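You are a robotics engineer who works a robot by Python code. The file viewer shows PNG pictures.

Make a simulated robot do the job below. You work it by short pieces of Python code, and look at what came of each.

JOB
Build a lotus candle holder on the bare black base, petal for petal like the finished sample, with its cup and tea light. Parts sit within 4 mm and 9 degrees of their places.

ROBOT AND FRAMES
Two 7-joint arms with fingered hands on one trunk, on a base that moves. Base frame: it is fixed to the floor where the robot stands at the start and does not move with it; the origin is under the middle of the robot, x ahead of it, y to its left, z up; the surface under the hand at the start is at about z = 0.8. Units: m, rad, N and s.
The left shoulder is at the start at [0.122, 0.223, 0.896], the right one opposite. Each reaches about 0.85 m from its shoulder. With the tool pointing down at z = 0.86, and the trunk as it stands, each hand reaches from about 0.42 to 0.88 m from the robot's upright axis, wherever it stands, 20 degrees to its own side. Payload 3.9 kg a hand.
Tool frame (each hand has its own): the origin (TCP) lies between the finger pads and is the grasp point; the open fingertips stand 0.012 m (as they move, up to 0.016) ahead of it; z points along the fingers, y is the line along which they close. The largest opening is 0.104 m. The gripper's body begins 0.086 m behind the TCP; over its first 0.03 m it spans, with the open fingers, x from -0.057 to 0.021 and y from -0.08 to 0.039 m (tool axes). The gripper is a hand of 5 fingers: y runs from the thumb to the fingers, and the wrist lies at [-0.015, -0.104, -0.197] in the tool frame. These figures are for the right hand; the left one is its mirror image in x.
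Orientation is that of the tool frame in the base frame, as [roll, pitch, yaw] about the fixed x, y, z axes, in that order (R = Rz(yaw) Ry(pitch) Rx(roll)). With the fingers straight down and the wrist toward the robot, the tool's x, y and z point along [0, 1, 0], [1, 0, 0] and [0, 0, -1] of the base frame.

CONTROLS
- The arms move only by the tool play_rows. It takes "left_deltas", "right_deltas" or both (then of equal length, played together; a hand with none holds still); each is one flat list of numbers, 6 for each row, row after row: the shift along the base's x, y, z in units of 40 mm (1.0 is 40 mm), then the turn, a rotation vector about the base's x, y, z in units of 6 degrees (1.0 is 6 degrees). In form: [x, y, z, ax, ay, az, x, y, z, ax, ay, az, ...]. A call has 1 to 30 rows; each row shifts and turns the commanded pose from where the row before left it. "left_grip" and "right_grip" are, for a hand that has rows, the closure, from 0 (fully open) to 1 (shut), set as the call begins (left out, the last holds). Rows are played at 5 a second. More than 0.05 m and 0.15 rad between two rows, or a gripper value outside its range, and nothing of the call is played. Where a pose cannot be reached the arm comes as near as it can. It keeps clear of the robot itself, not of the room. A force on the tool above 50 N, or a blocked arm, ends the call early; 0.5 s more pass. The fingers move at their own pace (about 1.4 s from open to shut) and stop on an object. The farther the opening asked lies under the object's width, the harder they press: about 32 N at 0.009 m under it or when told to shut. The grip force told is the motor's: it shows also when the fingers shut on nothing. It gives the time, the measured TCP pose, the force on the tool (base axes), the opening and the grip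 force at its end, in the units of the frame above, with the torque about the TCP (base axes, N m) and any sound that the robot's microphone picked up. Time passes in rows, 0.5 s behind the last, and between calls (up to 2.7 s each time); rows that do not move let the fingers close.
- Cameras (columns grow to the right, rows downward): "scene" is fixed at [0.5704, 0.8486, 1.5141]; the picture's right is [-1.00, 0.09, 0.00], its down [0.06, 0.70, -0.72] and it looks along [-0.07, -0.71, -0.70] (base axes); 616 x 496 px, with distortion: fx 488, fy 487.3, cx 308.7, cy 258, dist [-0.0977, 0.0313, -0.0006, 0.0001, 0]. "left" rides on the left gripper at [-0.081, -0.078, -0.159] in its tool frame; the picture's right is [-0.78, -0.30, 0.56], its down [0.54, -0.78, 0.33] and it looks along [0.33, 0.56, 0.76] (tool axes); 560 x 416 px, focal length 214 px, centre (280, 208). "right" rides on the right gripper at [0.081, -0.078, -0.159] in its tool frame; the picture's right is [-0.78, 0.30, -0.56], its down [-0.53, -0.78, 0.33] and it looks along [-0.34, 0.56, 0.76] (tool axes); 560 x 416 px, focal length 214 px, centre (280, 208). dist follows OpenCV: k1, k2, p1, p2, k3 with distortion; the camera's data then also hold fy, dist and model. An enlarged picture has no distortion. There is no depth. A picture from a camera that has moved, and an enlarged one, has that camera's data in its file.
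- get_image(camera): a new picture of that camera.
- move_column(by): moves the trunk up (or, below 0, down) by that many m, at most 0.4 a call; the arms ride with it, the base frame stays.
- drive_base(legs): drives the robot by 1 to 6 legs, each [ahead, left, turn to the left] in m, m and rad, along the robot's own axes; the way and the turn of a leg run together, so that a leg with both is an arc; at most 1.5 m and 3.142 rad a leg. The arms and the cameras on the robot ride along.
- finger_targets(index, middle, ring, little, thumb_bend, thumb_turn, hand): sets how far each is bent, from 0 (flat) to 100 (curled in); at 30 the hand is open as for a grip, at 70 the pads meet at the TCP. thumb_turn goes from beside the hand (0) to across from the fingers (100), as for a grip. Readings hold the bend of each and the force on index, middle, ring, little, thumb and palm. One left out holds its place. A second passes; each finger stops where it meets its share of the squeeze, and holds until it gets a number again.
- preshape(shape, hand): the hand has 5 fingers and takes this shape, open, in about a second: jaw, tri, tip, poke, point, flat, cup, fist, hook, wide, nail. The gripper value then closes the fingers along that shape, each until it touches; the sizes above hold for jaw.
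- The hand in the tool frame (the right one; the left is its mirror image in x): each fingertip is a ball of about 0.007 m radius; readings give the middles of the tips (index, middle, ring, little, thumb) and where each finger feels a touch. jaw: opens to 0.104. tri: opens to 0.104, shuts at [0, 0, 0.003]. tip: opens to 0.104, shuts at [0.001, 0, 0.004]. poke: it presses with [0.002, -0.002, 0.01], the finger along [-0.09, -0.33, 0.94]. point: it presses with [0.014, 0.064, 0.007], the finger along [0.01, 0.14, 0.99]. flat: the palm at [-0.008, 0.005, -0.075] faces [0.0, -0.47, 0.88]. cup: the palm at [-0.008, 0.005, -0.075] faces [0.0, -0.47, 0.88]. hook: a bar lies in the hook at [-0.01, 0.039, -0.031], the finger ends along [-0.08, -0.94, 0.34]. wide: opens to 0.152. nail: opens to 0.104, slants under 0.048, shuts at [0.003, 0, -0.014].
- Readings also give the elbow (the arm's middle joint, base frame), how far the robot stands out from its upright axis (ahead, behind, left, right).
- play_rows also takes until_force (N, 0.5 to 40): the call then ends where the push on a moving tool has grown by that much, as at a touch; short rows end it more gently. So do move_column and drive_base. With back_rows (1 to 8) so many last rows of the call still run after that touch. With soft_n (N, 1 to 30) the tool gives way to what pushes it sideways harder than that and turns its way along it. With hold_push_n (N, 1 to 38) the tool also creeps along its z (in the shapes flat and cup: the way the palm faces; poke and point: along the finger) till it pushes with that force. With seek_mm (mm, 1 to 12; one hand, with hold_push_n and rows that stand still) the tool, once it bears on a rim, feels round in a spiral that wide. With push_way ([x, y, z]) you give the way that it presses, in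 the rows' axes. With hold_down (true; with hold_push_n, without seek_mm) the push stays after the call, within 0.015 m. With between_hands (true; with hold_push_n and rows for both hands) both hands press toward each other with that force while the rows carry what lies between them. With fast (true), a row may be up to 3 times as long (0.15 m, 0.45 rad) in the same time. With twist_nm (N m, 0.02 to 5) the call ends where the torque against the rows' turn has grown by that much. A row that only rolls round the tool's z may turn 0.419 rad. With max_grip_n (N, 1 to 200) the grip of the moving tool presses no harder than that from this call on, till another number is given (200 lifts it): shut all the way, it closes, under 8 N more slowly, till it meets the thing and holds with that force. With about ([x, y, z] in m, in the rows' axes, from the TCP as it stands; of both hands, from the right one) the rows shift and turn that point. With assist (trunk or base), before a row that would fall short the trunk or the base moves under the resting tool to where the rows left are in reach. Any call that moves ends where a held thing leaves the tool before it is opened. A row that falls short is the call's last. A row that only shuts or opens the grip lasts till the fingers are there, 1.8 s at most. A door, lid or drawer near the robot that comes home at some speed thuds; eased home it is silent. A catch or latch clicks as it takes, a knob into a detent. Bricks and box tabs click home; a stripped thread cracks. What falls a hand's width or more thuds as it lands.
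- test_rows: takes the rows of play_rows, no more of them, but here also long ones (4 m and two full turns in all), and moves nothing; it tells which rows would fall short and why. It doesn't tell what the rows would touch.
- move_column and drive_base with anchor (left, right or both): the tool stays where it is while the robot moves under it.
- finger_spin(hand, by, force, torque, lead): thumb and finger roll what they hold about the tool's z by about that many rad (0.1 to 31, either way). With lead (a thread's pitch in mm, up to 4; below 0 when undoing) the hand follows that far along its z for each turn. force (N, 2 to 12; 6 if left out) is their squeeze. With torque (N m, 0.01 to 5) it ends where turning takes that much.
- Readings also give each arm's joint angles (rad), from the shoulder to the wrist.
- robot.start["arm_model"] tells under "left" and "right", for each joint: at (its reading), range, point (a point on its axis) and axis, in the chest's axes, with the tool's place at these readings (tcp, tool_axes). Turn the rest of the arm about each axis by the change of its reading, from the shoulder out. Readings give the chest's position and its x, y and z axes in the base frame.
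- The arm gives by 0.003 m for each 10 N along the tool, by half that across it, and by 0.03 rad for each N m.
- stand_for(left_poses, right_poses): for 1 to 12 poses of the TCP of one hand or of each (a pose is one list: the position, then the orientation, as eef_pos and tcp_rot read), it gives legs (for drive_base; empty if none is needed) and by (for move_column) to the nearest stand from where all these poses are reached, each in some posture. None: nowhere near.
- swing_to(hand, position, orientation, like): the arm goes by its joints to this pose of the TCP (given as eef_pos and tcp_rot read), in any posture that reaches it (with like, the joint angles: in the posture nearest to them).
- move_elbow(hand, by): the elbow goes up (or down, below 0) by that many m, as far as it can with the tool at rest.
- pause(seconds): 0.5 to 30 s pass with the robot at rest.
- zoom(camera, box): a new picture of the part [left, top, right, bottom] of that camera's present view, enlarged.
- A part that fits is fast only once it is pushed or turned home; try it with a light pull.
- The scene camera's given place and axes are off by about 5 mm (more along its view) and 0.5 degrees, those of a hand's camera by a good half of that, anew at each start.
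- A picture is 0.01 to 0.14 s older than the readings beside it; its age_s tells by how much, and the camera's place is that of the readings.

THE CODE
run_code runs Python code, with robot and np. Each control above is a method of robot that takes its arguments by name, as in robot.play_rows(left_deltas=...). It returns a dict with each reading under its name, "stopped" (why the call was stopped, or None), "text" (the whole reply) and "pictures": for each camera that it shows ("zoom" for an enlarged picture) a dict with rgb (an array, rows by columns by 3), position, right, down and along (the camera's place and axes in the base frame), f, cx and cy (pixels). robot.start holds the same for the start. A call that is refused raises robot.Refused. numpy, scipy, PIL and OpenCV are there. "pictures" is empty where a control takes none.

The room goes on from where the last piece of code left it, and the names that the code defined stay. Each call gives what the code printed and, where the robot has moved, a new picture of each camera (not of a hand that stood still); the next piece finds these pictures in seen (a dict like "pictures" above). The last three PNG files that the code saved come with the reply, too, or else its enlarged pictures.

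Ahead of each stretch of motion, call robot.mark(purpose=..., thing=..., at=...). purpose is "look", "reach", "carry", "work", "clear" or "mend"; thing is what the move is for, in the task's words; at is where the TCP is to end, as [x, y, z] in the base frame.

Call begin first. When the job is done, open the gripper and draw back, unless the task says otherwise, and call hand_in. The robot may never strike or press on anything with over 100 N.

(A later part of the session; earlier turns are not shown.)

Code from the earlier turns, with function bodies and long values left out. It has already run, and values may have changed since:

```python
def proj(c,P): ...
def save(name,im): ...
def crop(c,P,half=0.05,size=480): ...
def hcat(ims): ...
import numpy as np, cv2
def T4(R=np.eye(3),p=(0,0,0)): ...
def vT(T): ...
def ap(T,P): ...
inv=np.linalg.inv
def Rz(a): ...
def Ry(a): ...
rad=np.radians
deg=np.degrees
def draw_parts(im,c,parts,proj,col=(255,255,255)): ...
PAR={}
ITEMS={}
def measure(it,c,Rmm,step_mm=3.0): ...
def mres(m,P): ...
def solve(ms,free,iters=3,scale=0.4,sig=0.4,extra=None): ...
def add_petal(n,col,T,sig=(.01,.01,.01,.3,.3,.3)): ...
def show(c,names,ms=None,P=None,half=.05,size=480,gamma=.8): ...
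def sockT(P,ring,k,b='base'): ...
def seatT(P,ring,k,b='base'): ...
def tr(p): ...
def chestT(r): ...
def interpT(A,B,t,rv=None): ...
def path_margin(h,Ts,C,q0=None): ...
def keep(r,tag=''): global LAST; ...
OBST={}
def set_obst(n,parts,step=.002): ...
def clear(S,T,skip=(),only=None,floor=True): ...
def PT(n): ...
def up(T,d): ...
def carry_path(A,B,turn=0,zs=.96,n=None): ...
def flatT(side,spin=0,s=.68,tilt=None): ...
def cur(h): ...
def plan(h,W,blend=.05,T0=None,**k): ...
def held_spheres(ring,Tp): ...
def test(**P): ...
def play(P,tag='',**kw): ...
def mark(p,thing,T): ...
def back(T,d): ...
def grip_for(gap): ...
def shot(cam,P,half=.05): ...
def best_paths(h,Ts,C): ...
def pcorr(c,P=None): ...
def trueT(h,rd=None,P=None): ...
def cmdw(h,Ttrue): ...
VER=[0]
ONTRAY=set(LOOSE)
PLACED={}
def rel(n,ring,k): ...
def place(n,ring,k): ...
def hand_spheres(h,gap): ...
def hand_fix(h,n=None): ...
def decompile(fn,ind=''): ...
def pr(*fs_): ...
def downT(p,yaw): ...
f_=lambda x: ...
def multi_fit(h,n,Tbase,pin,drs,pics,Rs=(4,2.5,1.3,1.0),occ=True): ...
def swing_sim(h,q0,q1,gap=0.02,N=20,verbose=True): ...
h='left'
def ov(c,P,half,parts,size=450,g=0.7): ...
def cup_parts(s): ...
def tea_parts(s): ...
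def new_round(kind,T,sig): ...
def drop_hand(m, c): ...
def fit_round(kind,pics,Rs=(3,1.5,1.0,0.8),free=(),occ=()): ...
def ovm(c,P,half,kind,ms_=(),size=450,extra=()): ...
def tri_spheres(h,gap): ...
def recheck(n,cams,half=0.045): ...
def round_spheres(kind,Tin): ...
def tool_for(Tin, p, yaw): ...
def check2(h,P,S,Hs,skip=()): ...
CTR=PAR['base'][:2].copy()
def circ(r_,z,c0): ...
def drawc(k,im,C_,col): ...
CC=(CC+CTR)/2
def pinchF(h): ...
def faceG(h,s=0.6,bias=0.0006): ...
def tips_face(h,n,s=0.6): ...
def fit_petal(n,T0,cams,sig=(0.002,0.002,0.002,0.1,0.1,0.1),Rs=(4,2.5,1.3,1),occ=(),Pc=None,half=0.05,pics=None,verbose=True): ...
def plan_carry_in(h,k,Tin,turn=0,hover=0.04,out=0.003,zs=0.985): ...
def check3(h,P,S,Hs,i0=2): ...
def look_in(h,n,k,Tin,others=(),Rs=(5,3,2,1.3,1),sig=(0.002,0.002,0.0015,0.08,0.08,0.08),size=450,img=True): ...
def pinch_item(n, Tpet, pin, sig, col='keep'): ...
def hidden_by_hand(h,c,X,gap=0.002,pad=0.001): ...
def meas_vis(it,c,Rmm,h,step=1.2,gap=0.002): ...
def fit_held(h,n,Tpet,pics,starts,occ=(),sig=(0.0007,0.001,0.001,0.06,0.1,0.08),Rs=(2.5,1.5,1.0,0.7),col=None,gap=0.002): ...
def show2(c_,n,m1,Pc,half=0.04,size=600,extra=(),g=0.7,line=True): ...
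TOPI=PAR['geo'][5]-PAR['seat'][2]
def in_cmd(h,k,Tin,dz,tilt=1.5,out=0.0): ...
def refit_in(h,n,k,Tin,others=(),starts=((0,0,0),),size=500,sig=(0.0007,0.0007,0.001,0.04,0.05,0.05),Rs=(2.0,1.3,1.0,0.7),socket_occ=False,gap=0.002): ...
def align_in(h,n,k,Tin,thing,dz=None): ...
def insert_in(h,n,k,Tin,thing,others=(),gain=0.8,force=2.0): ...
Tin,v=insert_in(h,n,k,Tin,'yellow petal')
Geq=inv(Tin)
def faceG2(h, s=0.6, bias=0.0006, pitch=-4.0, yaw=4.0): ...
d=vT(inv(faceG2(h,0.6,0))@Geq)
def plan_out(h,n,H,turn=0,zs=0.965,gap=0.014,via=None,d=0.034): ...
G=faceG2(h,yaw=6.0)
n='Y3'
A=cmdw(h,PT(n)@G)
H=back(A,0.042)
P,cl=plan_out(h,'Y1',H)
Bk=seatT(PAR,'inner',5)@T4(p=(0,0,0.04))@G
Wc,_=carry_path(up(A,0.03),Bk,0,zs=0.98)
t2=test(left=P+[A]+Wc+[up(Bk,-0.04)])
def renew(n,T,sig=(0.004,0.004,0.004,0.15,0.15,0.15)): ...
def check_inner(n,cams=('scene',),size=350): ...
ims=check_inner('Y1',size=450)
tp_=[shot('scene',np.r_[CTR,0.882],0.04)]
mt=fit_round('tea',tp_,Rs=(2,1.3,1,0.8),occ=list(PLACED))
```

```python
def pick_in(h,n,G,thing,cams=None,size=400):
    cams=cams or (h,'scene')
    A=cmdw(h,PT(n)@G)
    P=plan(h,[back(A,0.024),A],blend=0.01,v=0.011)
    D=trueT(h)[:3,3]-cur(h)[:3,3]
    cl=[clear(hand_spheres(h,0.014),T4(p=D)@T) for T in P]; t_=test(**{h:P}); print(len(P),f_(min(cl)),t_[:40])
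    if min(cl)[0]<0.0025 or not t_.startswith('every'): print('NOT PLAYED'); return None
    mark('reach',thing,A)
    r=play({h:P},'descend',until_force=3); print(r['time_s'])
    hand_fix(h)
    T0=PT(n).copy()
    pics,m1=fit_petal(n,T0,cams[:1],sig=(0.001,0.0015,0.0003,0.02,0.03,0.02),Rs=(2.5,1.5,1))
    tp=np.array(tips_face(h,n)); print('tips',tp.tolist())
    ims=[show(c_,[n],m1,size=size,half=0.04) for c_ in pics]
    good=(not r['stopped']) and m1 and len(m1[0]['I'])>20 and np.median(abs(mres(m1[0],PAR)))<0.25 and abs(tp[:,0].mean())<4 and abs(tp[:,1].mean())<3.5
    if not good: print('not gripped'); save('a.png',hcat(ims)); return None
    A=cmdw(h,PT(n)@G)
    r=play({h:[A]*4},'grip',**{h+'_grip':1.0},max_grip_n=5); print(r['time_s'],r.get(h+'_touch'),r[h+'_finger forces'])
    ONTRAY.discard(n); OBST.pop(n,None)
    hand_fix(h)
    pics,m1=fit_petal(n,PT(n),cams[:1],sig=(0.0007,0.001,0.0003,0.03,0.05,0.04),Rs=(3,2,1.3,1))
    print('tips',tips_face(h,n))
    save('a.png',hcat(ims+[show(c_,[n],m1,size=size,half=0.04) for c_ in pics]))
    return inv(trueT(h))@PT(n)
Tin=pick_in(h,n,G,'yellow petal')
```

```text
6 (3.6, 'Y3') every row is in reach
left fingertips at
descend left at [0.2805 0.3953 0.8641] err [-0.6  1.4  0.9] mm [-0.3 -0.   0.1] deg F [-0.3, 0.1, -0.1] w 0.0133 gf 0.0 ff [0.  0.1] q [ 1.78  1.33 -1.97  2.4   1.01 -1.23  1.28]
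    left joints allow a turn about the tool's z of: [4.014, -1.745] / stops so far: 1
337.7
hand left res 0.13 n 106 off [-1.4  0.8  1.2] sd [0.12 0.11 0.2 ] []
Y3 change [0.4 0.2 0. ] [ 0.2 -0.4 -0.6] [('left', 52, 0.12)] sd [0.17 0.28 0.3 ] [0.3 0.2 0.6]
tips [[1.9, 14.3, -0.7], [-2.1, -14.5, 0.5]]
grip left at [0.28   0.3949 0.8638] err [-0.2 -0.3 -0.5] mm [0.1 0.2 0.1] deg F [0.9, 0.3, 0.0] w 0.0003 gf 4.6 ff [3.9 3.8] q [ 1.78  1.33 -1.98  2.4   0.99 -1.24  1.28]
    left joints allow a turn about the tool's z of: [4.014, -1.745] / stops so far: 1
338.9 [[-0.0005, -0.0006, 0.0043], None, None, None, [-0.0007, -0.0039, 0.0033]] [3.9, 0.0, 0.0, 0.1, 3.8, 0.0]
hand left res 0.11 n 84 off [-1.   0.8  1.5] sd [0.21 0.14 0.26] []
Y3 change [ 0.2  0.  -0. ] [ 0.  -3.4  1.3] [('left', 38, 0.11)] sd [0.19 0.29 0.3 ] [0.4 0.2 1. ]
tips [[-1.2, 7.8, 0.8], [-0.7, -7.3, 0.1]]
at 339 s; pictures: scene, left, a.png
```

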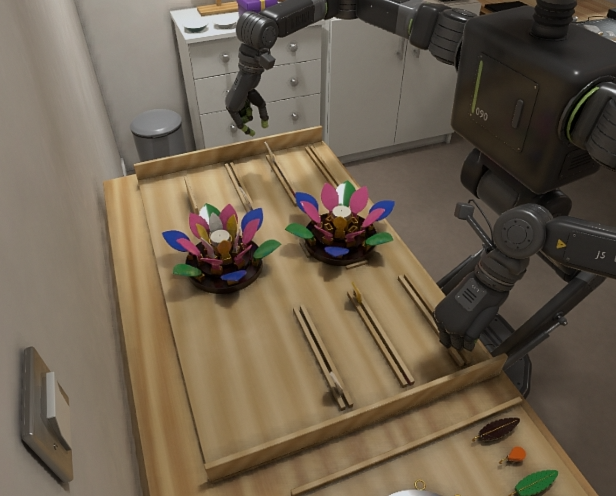

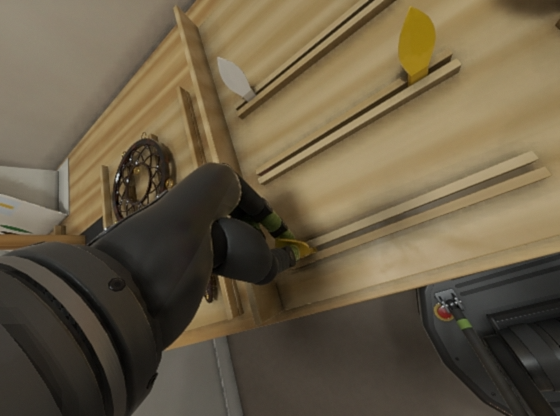

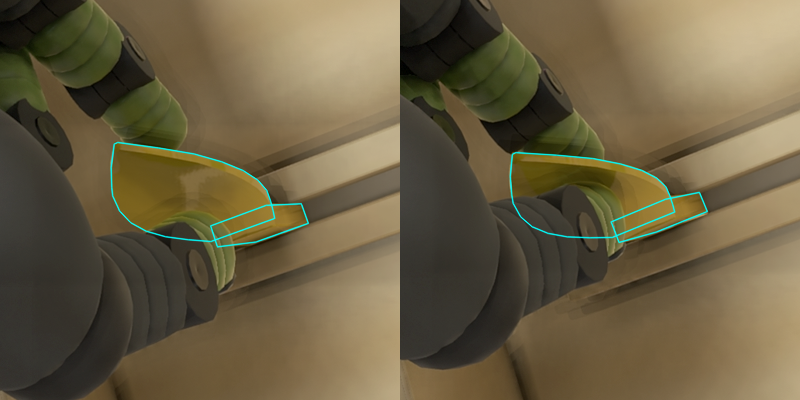

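```python
def settle(h,Tin,G):
    pin_t=np.array(LAST[h+'_fingertips'])[[0,4]].mean(0); pin_p=ap(inv(Tin),pin_t)
    R=inv(G)[:3,:3]; return T4(R,pin_t-R@pin_p)
ST9=[(0,0,0),(0,3,0),(0,-3,0),(0,6,0),(0,-6,0),(3,0,0),(-3,0,0),(0,3,-5),(0,-3,5)]
def carry_in(h,n,k,Tin,thing,turn=0,others=(),zs=0.985):
    P=plan_carry_in(h,k,Tin,turn=turn,zs=zs)
    cl=check3(h,P,hand_spheres(h,0.002),held_spheres('inner',Tin))
    Pt=P if len(P)<=29 else P[:4]+P[4:-1:2]+[P[-1]]
    t_=test(**{h:Pt+[up(P[-1],-0.04)]}); print(t_[:300])
    if cl<0.004 or not t_.startswith('every'): print('NOT PLAYED'); return Tin,None
    mark('carry',thing,P[-1])
    r=play({h:P[:30]},'carry')
    if len(P)>30 and not r['stopped']: r=play({h:P[30:]},'carry on')
    print(r['time_s'],r.get(h+'_touch'))
    return refit_in(h,n,k,Tin,others=others,starts=ST9,sig=(0.0007,0.001,0.001,0.06,0.1,0.08),Rs=(2.5,1.5,1.0,0.7),size=600)
k=5
Tin=settle(h,Tin,G)
Tin,v=carry_in(h,n,k,Tin,'yellow petal')
```

```text
yaw turn -60
rows 17 hand (34.0, 'rails') held (9.4, 'tea') margin 0.10
every row is in reach
left fingertips at the last pose, as now bent (base frame): [[0.46, 0.053, 0.895], [0.468, 0.059, 0.951], [0.477, 0.073, 0.96], [0.484, 0.082, 0.966], [0.449, 0.063, 0.9]]
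carry left at [0.4582 0.0572 0.9398] err [ 1.2  0.5 -2.1] mm [-0.3 -0.2  0.1] deg F [-0.1, 0.5, -0.9] w 0.0000 gf 5.0 ff [3.9 3.8] q [ 1.83  0.18 -1.72  1.76  1.46 -1.08  0.69]
    left joints allow a turn about the tool's z of: [2.094, -1.92] / stops so far: 1
343.4 [[-0.0002, -0.001, 0.0041], None, None, None, [0.0004, -0.0043, 0.0026]]
hand left res 0.24 n 714 off [-0.6 -0.3  0.1] sd [0.05 0.04 0.08] []
  score 94 (0, -3, 5) [-0.1  0.1  0.5] [ 0.6 -1.5  3.6] [('left', 61, 0.13), ('scene', 98, 0.09)]
  score 93 (0, 0, 0) [-0.1  0.1  0.5] [ 0.7 -1.5  3.6] [('left', 61, 0.12), ('scene', 98, 0.1)]
  score 93 (-3, 0, 0) [-0.1  0.1  0.5] [ 0.7 -1.5  3.6] [('left', 61, 0.13), ('scene', 98, 0.1)]
Y3 vs seat: pos (out,side,up) [ 3.63  0.71 39.72] mm rot [ 0.6 -1.8  3.7] deg
tips [[-1.8, 7.0, 0.9], [-0.3, -6.8, 0.4]]
at 343 s; pictures: scene, left, a.png
```

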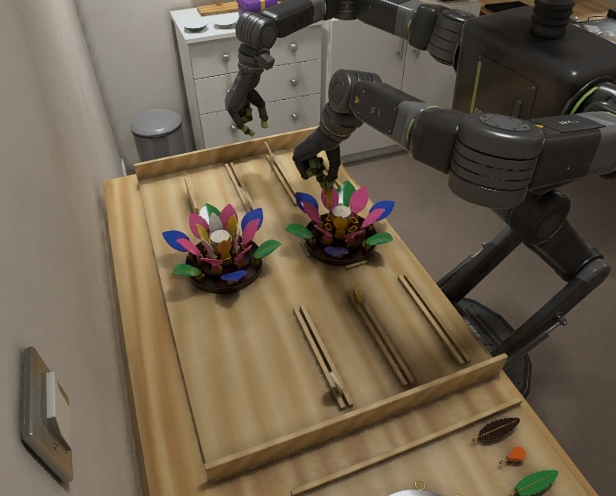

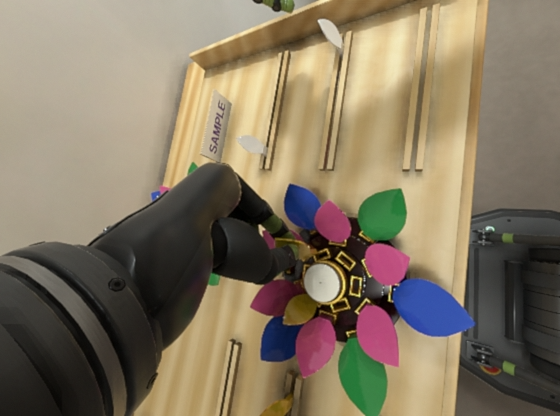

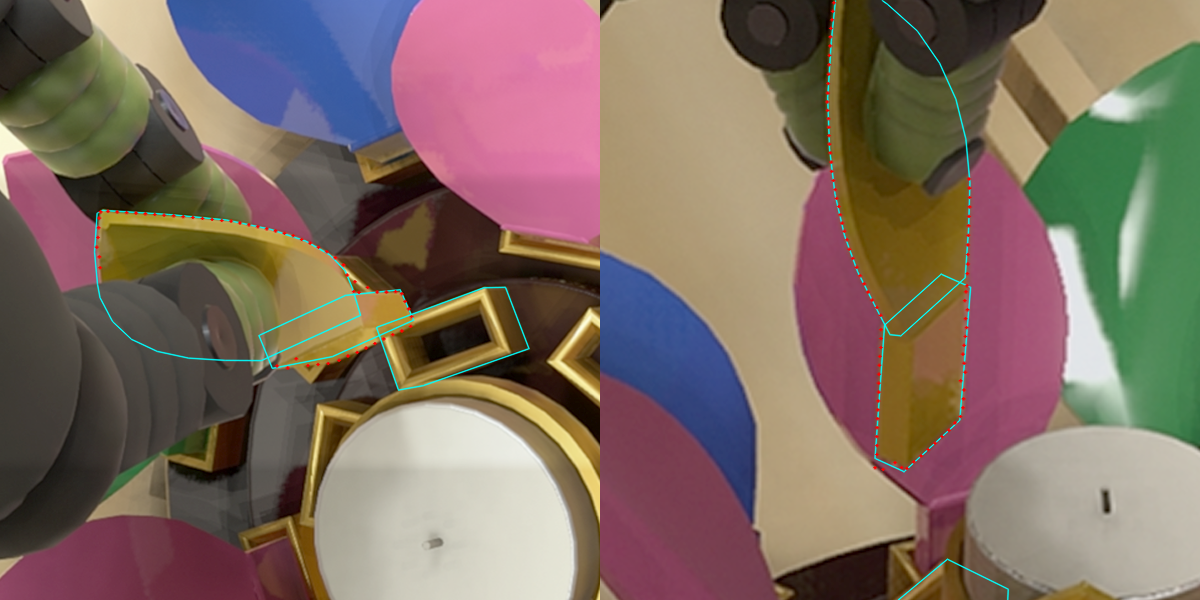

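```python
def finish_in(h,n,k,Tin,thing,others=()):
    if not align_in(h,n,k,Tin,thing): return Tin,None
    if LAST['stopped']: 
        return refit_in(h,n,k,Tin,others=others,starts=ST9)[0],None
    T_old=Tin.copy()
    Tin,v=refit_in(h,n,k,Tin,others=others,starts=((0,0,0),(0,2,0),(0,-2,0)))
    d=vT(inv(T_old)@Tin)
    if np.linalg.norm(v[:2])>0.0028 or np.linalg.norm(d[:3])>0.0015 or np.abs(deg(v[3:])-[0,1.5,0]).max()>3:
        print('not inserted',(d[:3]*1000).round(1)); return Tin,None
    Tin,v=insert_in(h,n,k,Tin,thing,others=others)
    if v[2]<0.002 and np.linalg.norm(v[:2])<0.0015: place(n,'inner',k); print('placed')
    return Tin,v
Tin,v=finish_in(h,n,k,Tin,'yellow petal')
```

```text
rows 6 hand (20.4, 'tea') held (4.0, 'base') every row is in reach
left fingertips at the last pose, as n
align left at [0.4584 0.0575 0.9146] err [1.3 0.5 0. ] mm [ 0.5  0.2 -0.1] deg F [0.6, 0.9, -1.0] w 0.0000 gf 4.5 ff [3.6 3.5] q [ 1.78  0.14 -1.74  1.69  1.5  -1.1   0.58]
    left joints allow a turn about the tool's z of: [1.92, -1.92] / stops so far: 1
hand left res 0.23 n 663 off [-2.2 -1.2 -0.3] sd [0.05 0.04 0.08] []
  score 88 (0, 0, 0) [-0.4 -0.1  0.4] [0.1 0.4 0.6] [('left', 61, 0.09), ('scene', 78, 0.09)]
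  score 85 (0, 2, 0) [-0.4 -0.1  0.3] [0.1 0.5 0.7] [('left', 63, 0.12), ('scene', 78, 0.09)]
  score 70 (0, -2, 0) [-0.3 -0.5  0.7] [-0.  -0.8 -0.6] [('left', 59, 0.06), ('scene', 80, 0.2)]
Y3 vs seat: pos (out,side,up) [-1.19 -0.37 16.47] mm rot [0.2 2.3 0.4] deg
tips [[-1.4, 6.3, 1.6], [0.1, -6.2, 0.5]]
insert left at [0.4575 0.0564 0.8987] err [-1.9 -0.7  1.3] mm [-0.4  0.1  0. ] deg F [0.4, 0.3, 0.9] w 0.0000 gf 5.2 ff [4.  4.5] q [ 1.75  0.14 -1.75  1.68  1.47 -1.07  0.56]
    left joints allow a turn about the tool's z of: [1.92, -1.92] / stops so far: 1
347.4 [[-0.001, -0.0009, 0.0041], None, None, None, [-0.0001, -0.0044, 0.0029]]
hand left res 0.21 n 684 off [-0.3 -0.1 -0.3] sd [0.04 0.04 0.08] []
  score 82 (0, 2, 0) [ 0.1  0.4 -0.3] [-0.3  0.3 -0.2] [('left', 62, 0.1), ('scene', 61, 0.09)]
  score 74 (0, 0, 0) [ 0.2  0.4 -0.1] [-0.1  0.2 -0.2] [('left', 62, 0.12), ('scene', 61, 0.09)]
  score 72 (0, -2, 0) [0.3 0.1 0.4] [-0.8 -1.  -1.5] [('left', 60, 0.05), ('scene', 64, 0.11)]
Y3 vs seat: pos (out,side,up) [-0.27  0.14 -0.01] mm rot [-0.5  2.6 -0.2] deg
tips [[-1.8, 6.0, 1.4], [-0.7, -4.5, 0.7]]
placed
at 347 s; pictures: scene, left, a.png
```

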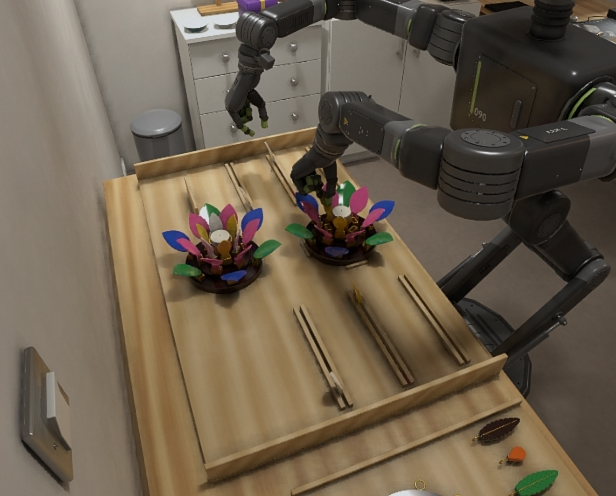

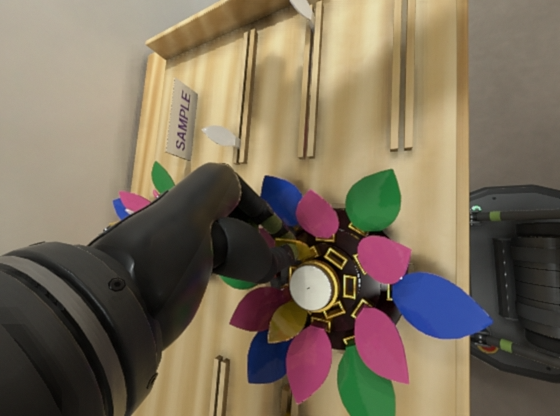

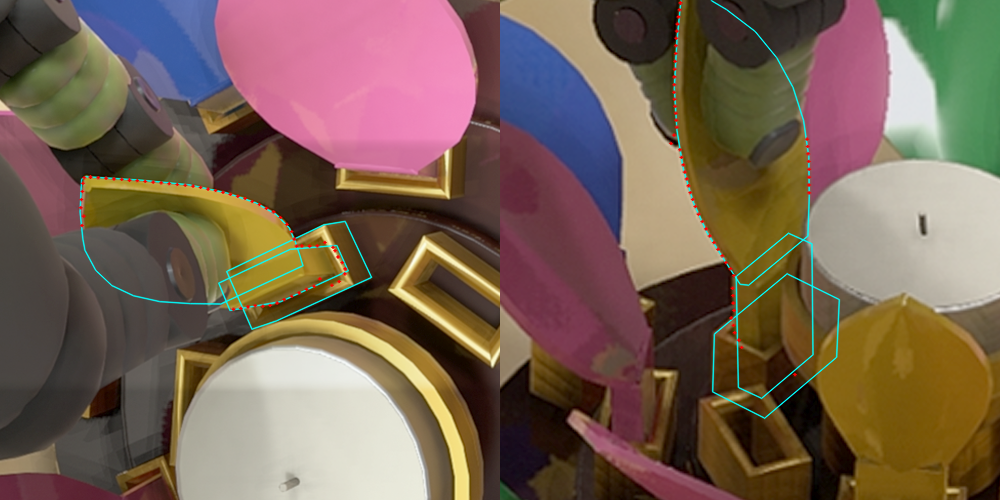

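```python
def next_in(h,n_done,n,G,thing,turn=0,via=None,cams=None):
    A=cmdw(h,PT(n)@G); H=back(A,0.042)
    P,cl=plan_out(h,n_done,H,turn=turn,via=via)
    t2=test(**{h:(P[2:]+[A])[:30]}); print(t2[:200])
    if cl<0.002 or not t2.startswith('every'): print('NOT PLAYED'); return False
    mark('reach',thing,H)
    r=play({h:P},'release+go',**{h+'_grip':grip_for(0.014)}); print(r['time_s'])
    hand_fix(h); T0=PT(n).copy()
    pics,m1=fit_petal(n,T0,cams or (h,),sig=(0.001,0.002,0.0003,0.02,0.03,0.02),Rs=(3,2,1.2,1))
    set_obst(n,ITEMS[n]['fn'](PAR),0.0015)
    save('a.png',hcat([show(c_,[n],m1,size=400,half=0.04) for c_ in pics]))
    return bool(m1) and len(m1[0]['I'])>20 and np.median(abs(mres(m1[0],PAR)))<0.25 and np.linalg.norm(PT(n)[:3,3]-T0[:3,3])<0.002
G=faceG2(h,yaw=4.0,pitch=-3.5); n='W1'; k=4
if next_in(h,'Y3',n,G,'white petal'):
    Tin=pick_in(h,n,G,'white petal')
```

```text
yaw turn 63 rows 16 first [(2.8, 'Y3'), (3.1, 'Y3'), (8.1, 'Y3'), (22.9, 'Y3'), (35.1, 'Y3')] later (18.2, 'W1') margin 0.51
every row is in reach
left fingertips at the last pose, as now bent (base frame): [[0.495, 0.451, 0.857], [0.501, 0.463, 0.918], [0.494, 0.479, 0.925], [0.49, 0.49, 0.932], [0.485, 0.449, 0.862]]
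release+go left at [0.504  0.4561 0.9017] err [ 0.5 -0.3 -1.6] mm [ 0.1  0.1 -0. ] deg F [-0.7, 0.0, 0.3] w 0.0136 gf 0.2 ff [0. 0.] q [ 1.8   0.81 -1.86  1.5   1.4  -1.14  0.83]
    left joints allow a turn about the tool's z of: [1.571, -1.92] / stops so far: 1
352.5
hand left res 0.00 n 1 off [-0.2  1.3 -0. ] sd [0.7 0.7 0.7] []
W1 change [1.8 0.7 0. ] [-0.1  0.   0.1] [('left', 22, 0.14)] sd [0.18 0.77 0.3 ] [1.  0.4 1. ]
6 (3.8, 'W1') every row is in reach
left fingertips at
descend left at [0.4933 0.4532 0.8643] err [-0.3 -0.3  1.1] mm [ 0.2  0.  -0.1] deg F [-0.1, -0.6, 0.4] w 0.0136 gf 0.0 ff [0. 0.] q [ 1.74  0.82 -1.9   1.54  1.33 -1.06  0.89]
    left joints allow a turn about the tool's z of: [1.745, -2.094] / stops so far: 1
354.7
hand left res 0.00 n 1 off [0.2 0.2 0.8] sd [0.7 0.7 0.7] []
W1 change [-0.  0.  0.] [0. 0. 0.] [] sd [1.  1.5 0.3] [1.1 1.7 1.1]
tips [[0.4, 11.9, -0.7], [-1.5, -17.4, 2.3]]
not gripped
at 355 s; pictures: scene, left, a.png
```

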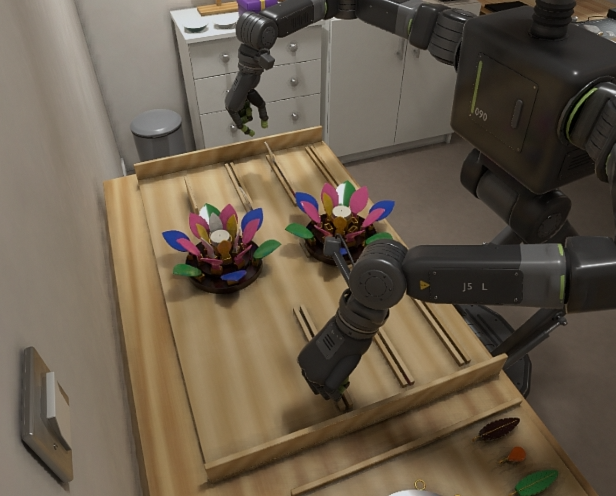

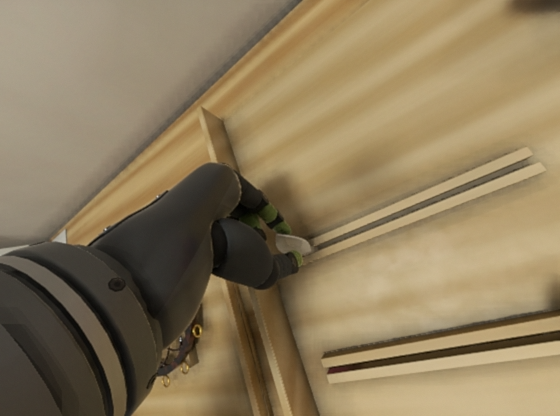

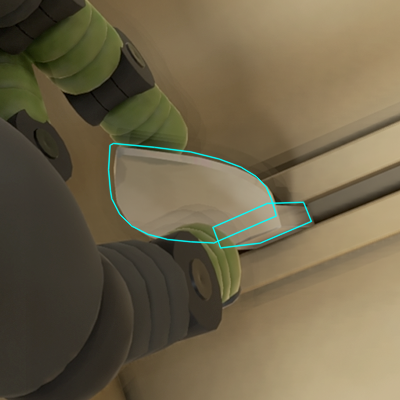

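```python
def fit_petal(n,T0,cams,sig=(0.002,0.002,0.002,0.1,0.1,0.1),Rs=(4,2.5,1.3,1),occ=(),Pc=None,half=0.05,pics=None,verbose=True,hand=None,gap=0.014):
    renew(n,T0,sig); it=ITEMS[n]; it['occ']=list(occ); it['col0']=it['col']
    if it['col0']=='white': it['col']=None
    hand=hand or [c_ for c_ in cams if c_!='scene'][0]
    gap=max(0.002,LAST[hand+'_width'])
    if pics is None: pics=[shot(c_,ap(T0,(0.006,0,0.032)) if Pc is None else Pc,half) for c_ in cams]
    for Rmm in Rs:
        m1=[m for m in (meas_vis(it,c_,Rmm,hand,gap=gap) for c_ in pics if c_ is not None) if m]
        r_=solve(m1,[it['name']],3,scale=Rmm/4,extra=[])
    d=vT(inv(T0)@PT(n))
    if verbose: print(n,'change',(d[:3]*1000).round(1),deg(d[3:]).round(1),[(m['c']['name'],len(m['I']),round(float(np.median(abs(mres(m,PAR)))),2)) for m in m1],'sd',(r_[2][it['name']][:3]*1000).round(2),deg(r_[2][it['name']][3:]).round(1))
    return pics,m1
def grip_in(h,n,G,thing,ims=(),size=400):
    A=cmdw(h,PT(n)@G); mark('reach',thing,A)
    r=play({h:[A]*4},'grip',**{h+'_grip':1.0},max_grip_n=5); print(r['time_s'],r.get(h+'_touch'),r[h+'_finger forces'])
    ONTRAY.discard(n); OBST.pop(n,None)
    hand_fix(h)
    pics,m1=fit_petal(n,PT(n),(h,),sig=(0.001,0.001,0.0003,0.03,0.05,0.04),Rs=(3,2,1.3,1))
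    print('tips',tips_face(h,n))
    save('a.png',hcat(list(ims)+[show2(c_,n,m1,ap(PT(n),(0.006,0,0.04)),0.035,size) for c_ in pics]))
    return inv(trueT(h))@PT(n)
pics,m1=fit_petal(n,PT(n),(h,),sig=(0.002,0.002,0.0003,0.02,0.02,0.02),Rs=(2.5,1.5,1))
tp=np.array(tips_face(h,n)); print(tp)
ims=[show2(c_,n,m1,ap(PT(n),(0.006,0,0.04)),0.035,500) for c_ in pics]
if m1 and len(m1[0]['I'])>25 and np.median(abs(mres(m1[0],PAR)))<0.2 and abs(tp[:,0].mean())<4 and abs(tp[:,1].mean())<3.5:
    Tin=grip_in(h,n,G,'white petal',ims,500)
else: save('a.png',hcat(ims))
```

```text
W1 change [-1.  -0.4 -0. ] [ 0.2 -0.1 -0.6] [('left', 68, 0.07)] sd [0.14 0.25 0.3 ] [0.3 0.2 0.6]
[[  1.2  12.9  -1. ]
 [ -0.9 -16.4   1.9]]
grip left at [0.4941 0.4539 0.8643] err [0.1 1.3 0.6] mm [-0.2  0.1  0.4] deg F [0.2, -0.1, 1.9] w 0.0000 gf 5.1 ff [7.1 7.5] q [ 1.74  0.82 -1.9   1.54  1.33 -1.06  0.88]
    left joints allow a turn about the tool's z of: [1.745, -2.094] / stops so far: 1
356.0 [[-0.0012, -0.0009, 0.0038], None, None, None, [-0.001, -0.0051, 0.0041]] [7.1, 0.0, 0.0, 0.0, 7.5, 0.0]
hand left res 0.00 n 1 off [-0.9  0.4  0.5] sd [0.7 0.7 0.7] []
W1 change [0.1 0.4 0. ] [ 0.9 -1.3 -0.7] [('left', 52, 0.26)] sd [0.14 0.28 0.3 ] [0.4 0.3 1.1]
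tips [[-1.0, 5.4, -1.4], [-0.3, -8.1, -0.6]]
at 356 s; pictures: scene, left, a.png
```

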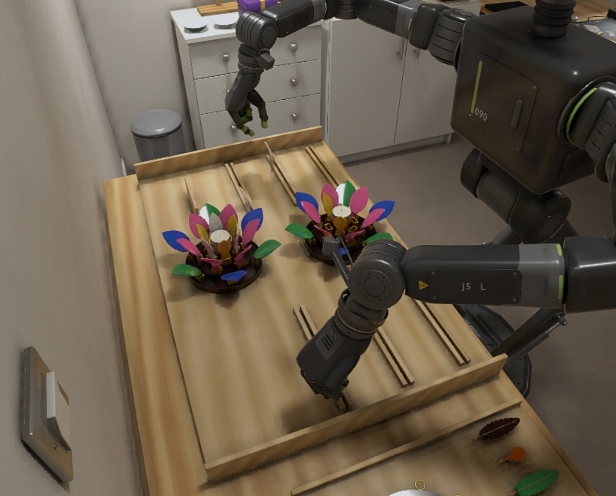

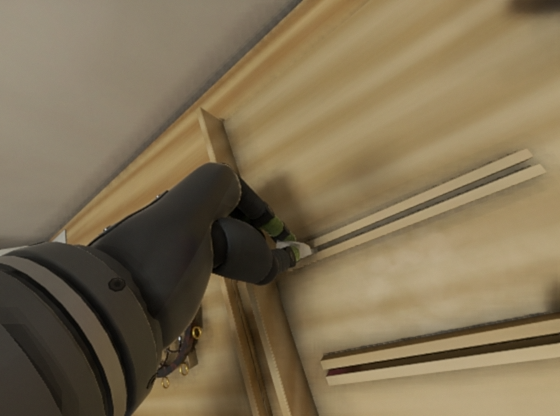

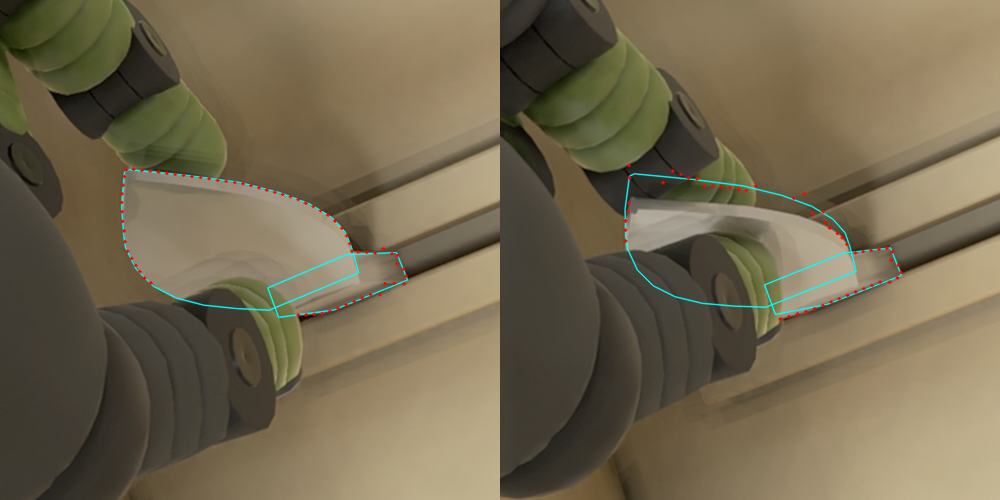

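```python
T0=PT(n)@T4(Ry(rad(-3.2)))
pics,m1=fit_petal(n,T0,(h,),sig=(0.001,0.001,0.0003,0.03,0.03,0.04),Rs=(1.5,1.2,0.8))
print(tips_face(h,n))
def settle(h,Tin,G):
    pin_t=np.array(LAST[h+'_fingertips'])[[0,4]].mean(0); pin_p=ap(inv(Tin),pin_t)
    F=flatT(1,0,0.6)@T4(p=(0,0,0.0035)); q=ap(inv(F),pin_p); q[1]=0.3*q[1]+0.0002; pin_p=ap(F,q)
    R=inv(G)[:3,:3]; return T4(R,pin_t-R@pin_p)
Tin=settle(h,inv(trueT(h))@PT(n),G)
Tin,v=carry_in(h,n,k,Tin,'white petal')
```

```text
W1 change [ 0.2 -0.1  0. ] [-0.6  0.5  0.8] [('left', 59, 0.04)] sd [0.12 0.27 0.3 ] [0.3 0.2 0.7]
[[-1.7, 7.6, -1.4], [-0.8, -5.9, -1.3]]
yaw turn -121
rows 22 hand (35.0, 'rails') held (9.8, 'tea') margin 0.54
every row is in reach
left fingertips at the last pose, as now bent (base frame): [[0.411, 0.041, 0.897], [0.421, 0.034, 0.952], [0.437, 0.033, 0.961], [0.448, 0.031, 0.967], [0.415, 0.053, 0.901]]
carry left at [0.4136 0.04   0.9406] err [-1.3 -3.3 -1.8] mm [-0.4  0.2  0.2] deg F [-0.2, -1.0, -0.4] w 0.0000 gf 5.1 ff [5.7 5.6] q [ 1.71  0.14 -1.59  1.67  1.85 -1.18 -0.55]
    left joints allow a turn about the tool's z of: [1.745, -2.793] / stops so far: 1
361.0 [[-0.0014, 0.0014, 0.0042], None, None, None, [-0.0022, -0.0022, 0.0037]]
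hand left res 0.21 n 876 off [ 0.1 -0.9 -0.3] sd [0.04 0.05 0.1 ] []
  score 101 (0, -3, 5) [ 1.5 -0.1 -0.5] [ 0.9 -1.   9.4] [('left', 61, 0.23), ('scene', 106, 0.07)]
  score 79 (-3, 0, 0) [ 0.6 -0.6  0.2] [-0.7 -0.9  1.7] [('left', 55, 0.24), ('scene', 104, 0.12)]
  score 78 (0, 3, 0) [ 1.  -0.3  0.3] [0.9 3.1 8.3] [('left', 65, 0.38), ('scene', 105, 0.13)]
W1 vs seat: pos (out,side,up) [ 7.67 -2.2  38.54] mm rot [ 0.9 -1.4  9.6] deg
tips [[-2.0, 6.2, -0.5], [-0.8, -5.3, -1.4]]
at 361 s; pictures: scene, left, a.png
```

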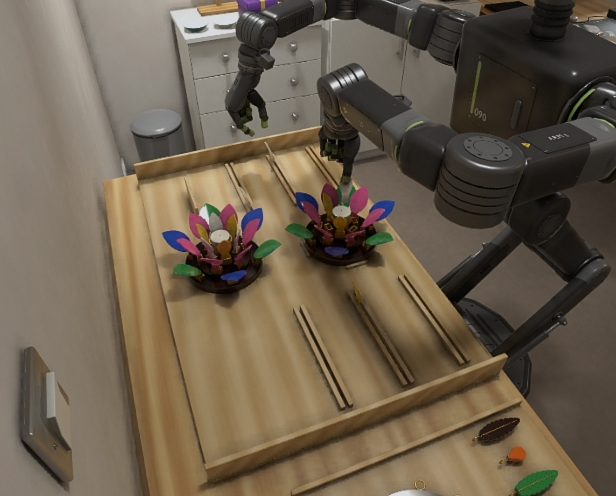

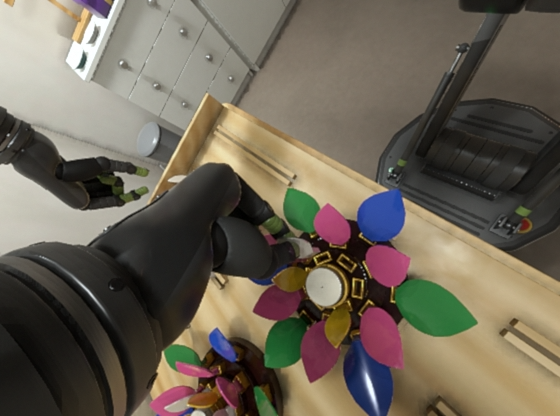

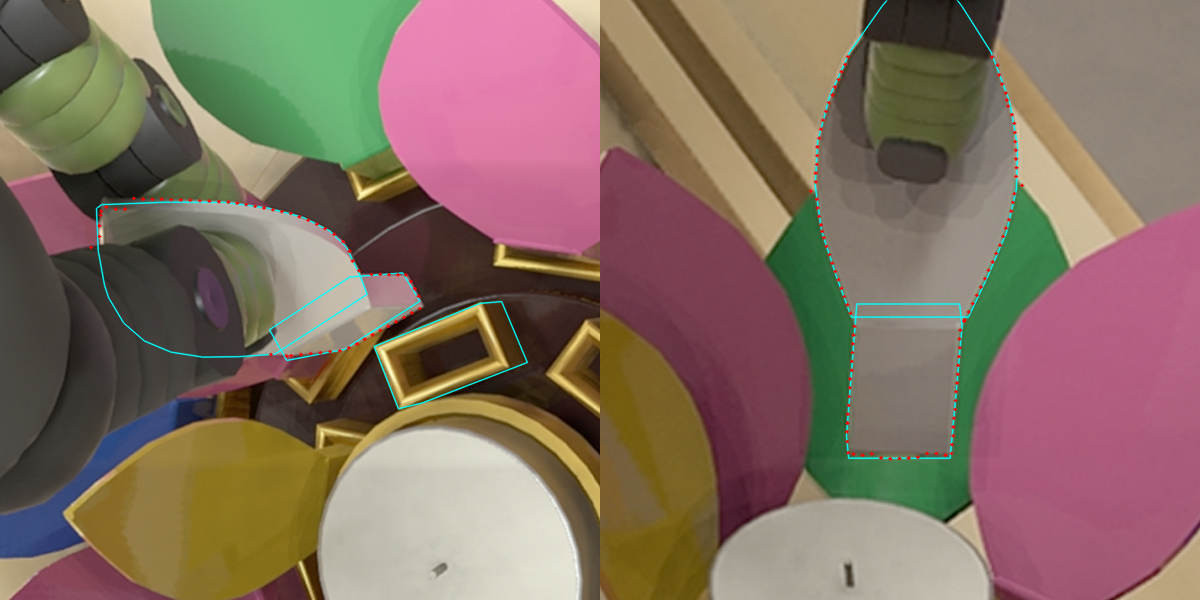

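```python
Tin,v=refit_in(h,n,k,Tin,starts=[(0,0,0),(0,1,1),(0,-1,1),(0,1,-2),(0,0,3),(1,0,0),(-1,0,0)],sig=(0.001,0.001,0.001,0.04,0.05,0.05),Rs=(1.5,1.0,0.7))
Tin,v=finish_in(h,n,k,Tin,'white petal')
```

```text
hand left res 0.22 n 885 off [ 0.1 -0.9 -0.3] sd [0.04 0.05 0.1 ] []
  score 110 (0, 0, 0) [ 0.2 -0.2 -0.1] [-0.3  0.5 -1.3] [('left', 64, 0.12), ('scene', 105, 0.09)]
  score 109 (0, 0, 3) [ 0.2 -0.1 -0.1] [-0.3  0.5 -1.2] [('left', 64, 0.12), ('scene', 105, 0.09)]
  score 109 (1, 0, 0) [ 0.2 -0.2 -0.1] [-0.3  0.5 -1.3] [('left', 64, 0.12), ('scene', 105, 0.09)]
W1 vs seat: pos (out,side,up) [ 7.47 -2.41 38.55] mm rot [ 0.6 -0.9  8.3] deg
tips [[-1.8, 6.0, -0.5], [-0.8, -5.5, -1.3]]
rows 7 hand (22.6, 'tea') held (4.0, 'base') every row is in reach
left fingertips at the last pose, as n
align left at [0.4164 0.0464 0.9175] err [0.3 1.8 0.8] mm [ 0.5 -0.2 -0.4] deg F [-0.7, 0.5, -0.2] w 0.0000 gf 4.6 ff [5.8 5.7] q [ 1.68  0.1  -1.62  1.62  1.86 -1.24 -0.72]
    left joints allow a turn about the tool's z of: [1.571, -2.967] / stops so far: 1
hand left res 0.26 n 755 off [ 0.  -0.4 -0.6] sd [0.04 0.05 0.1 ] []
  score 88 (0, -2, 0) [ 0.4 -0.2 -0.1] [-0.2 -1.6 -3.1] [('left', 58, 0.07), ('scene', 66, 0.04)]
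  score 81 (0, 0, 0) [ 0.  -0.1  0.2] [-0.2  0.3 -1. ] [('left', 62, 0.12), ('scene', 66, 0.07)]
  score 74 (0, 2, 0) [-0.1 -0.1  0.2] [-0.1  0.9 -0.8] [('left', 64, 0.21), ('scene', 66, 0.07)]
W1 vs seat: pos (out,side,up) [ 0.04  0.06 15.91] mm rot [-0.2  0.4 -3.3] deg
tips [[-1.3, 5.6, -0.4], [-0.9, -5.9, -1.5]]
not inserted [ 1.9  0.2 -0.4]
at 363 s; pictures: scene, left, a.png
```

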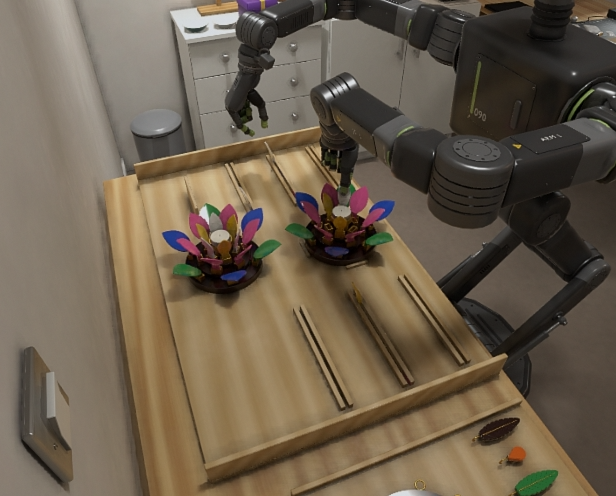

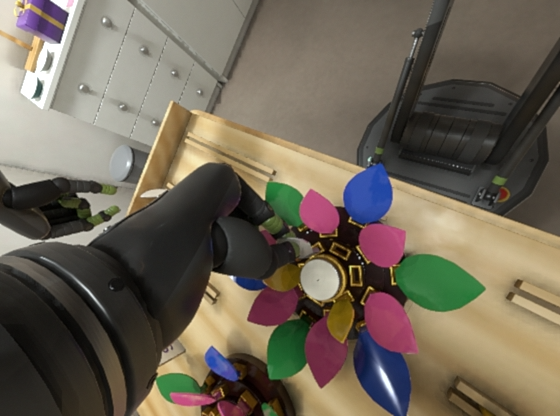

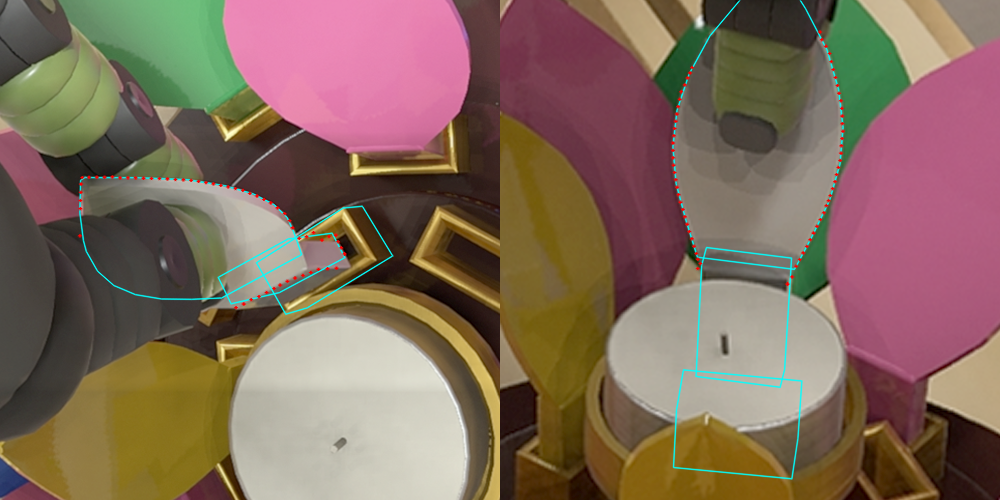

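```python
Tin_bad=Tin.copy()
Tprev=Tin@inv(ITEMS[n]['T'](PAR))@ITEMS[n]['T0']
Tin,v=refit_in(h,n,k,Tprev,starts=[(0,0,0)],sig=(0.0005,0.0005,0.0007,0.02,0.02,0.03),Rs=(1.0,0.7))
Pc=sockT(PAR,'inner',k)[:3,3]+[0,0,0.008]
c=shot(h,Pc,0.03)
k_=crop(pcorr(c),Pc,0.02,600); im=(255*((k_['rgb']/255.)**0.7)).astype(np.uint8); im2=im.copy()
draw_parts(im,k_,ITEMS[n]['fn'](PAR)[:1],proj,(0,255,255))
Sk=sockT(PAR,'inner',k); mouth=ap(Sk,np.array([[sx*0.0035,sy*0.0082,0] for sx in(-1,1) for sy in(-1,1)])); draw_parts(im,k_,[mouth],proj,(255,0,0))
bot=ap(PT(n),np.array([[sx*0.00235,sy*0.00695,0] for sx in(-1,1) for sy in(-1,1)])); draw_parts(im,k_,[bot],proj,(0,255,0))
save('a.png',hcat([im,im2]))
```

```text
hand left res 0.25 n 757 off [ 0.  -0.4 -0.6] sd [0.04 0.05 0.09] []
  score 83 (0, 0, 0) [ 0.  -0.1  0.2] [-0.1  0.2 -0.8] [('left', 61, 0.14), ('scene', 67, 0.06)]
W1 vs seat: pos (out,side,up) [-1.95 -0.13 16.56] mm rot [-0.1  2.2 -1.1] deg
tips [[-1.6, 6.1, -0.4], [-0.8, -5.5, -1.1]]
at 363 s; pictures: a.png
```

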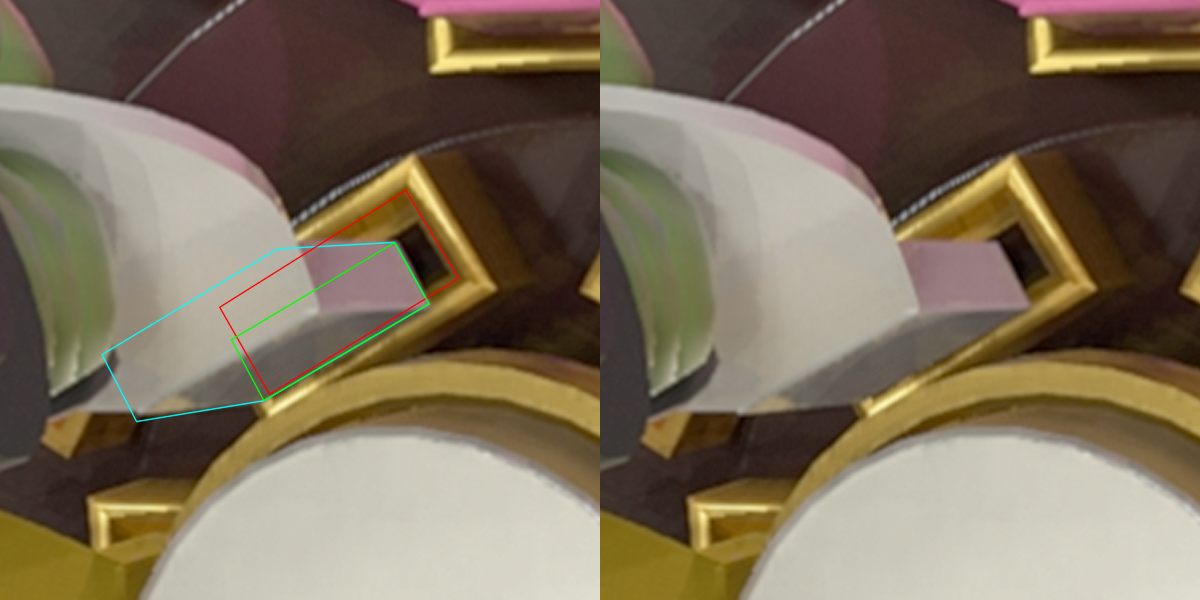

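```python
def insert_in(h,n,k,Tin,thing,others=(),gain=0.85,force=2.0):
    v=vT(inv(seatT(PAR,'inner',k))@PT(n))
    S_=seatT(PAR,'inner',k); keepoff=(S_[:3,0]*v[0]+S_[:3,1]*v[1])*(1-gain)
    P=[T4(p=keepoff)@in_cmd(h,k,Tin,dz,tl) for dz,tl in ((TOPI+0.003,1.5),(TOPI+0.001,1.5),(TOPI-0.001,1.5),(TOPI-0.0035,2),(0.0045,2),(0.002,2.3),(0.0005,2.5),(-0.0007,2.5))]
    mark('carry',thing,P[-2])
    r=play({h:P},'insert',until_force=force); print(r['time_s'],r.get(h+'_touch'))
    return refit_in(h,n,k,Tin,others=others,starts=((0,0,0),(0,1.5,0),(0,-1.5,0)),Rs=(1.5,1.0,0.7))
Tin,v=insert_in(h,n,k,Tin,'white petal')
if v[2]<0.002 and np.linalg.norm(v[:2])<0.0015: place(n,'inner',k); print('placed')
```

```text
insert left at [0.4158 0.0462 0.9011] err [-0.4  1.5  0.9] mm [-0.5  0.  -0.1] deg F [0.8, 0.0, 1.3] w 0.0000 gf 5.4 ff [5.8 6. ] q [ 1.66  0.1  -1.64  1.62  1.82 -1.21 -0.7 ]
    left joints allow a turn about the tool's z of: [1.571, -2.793] / stops so far: 1
365.3 [[-0.0019, 0.001, 0.0043], None, None, None, [-0.003, -0.0029, 0.0048]]
hand left res 0.24 n 719 off [ 0.5  0.9 -0.5] sd [0.04 0.04 0.09] []
  score 80 (0, -1.5, 0) [-0.  -0.2  0.4] [ 1.4 -0.6  0.4] [('left', 60, 0.07), ('scene', 47, 0.06)]
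  score 79 (0, 0, 0) [ 0.  -0.2  0.3] [ 1.3 -0.5  0.3] [('left', 61, 0.07), ('scene', 47, 0.06)]
  score 64 (0, 1.5, 0) [-0.2 -0.2  0.2] [1.1 0.6 1.2] [('left', 63, 0.11), ('scene', 47, 0.12)]
W1 vs seat: pos (out,side,up) [ 0.33  0.8  -0.07] mm rot [1.6 1.5 0.3] deg
tips [[-1.5, 6.2, 0.0], [-0.5, -5.4, -0.8]]
placed
at 365 s; pictures: scene, left, a.png
```

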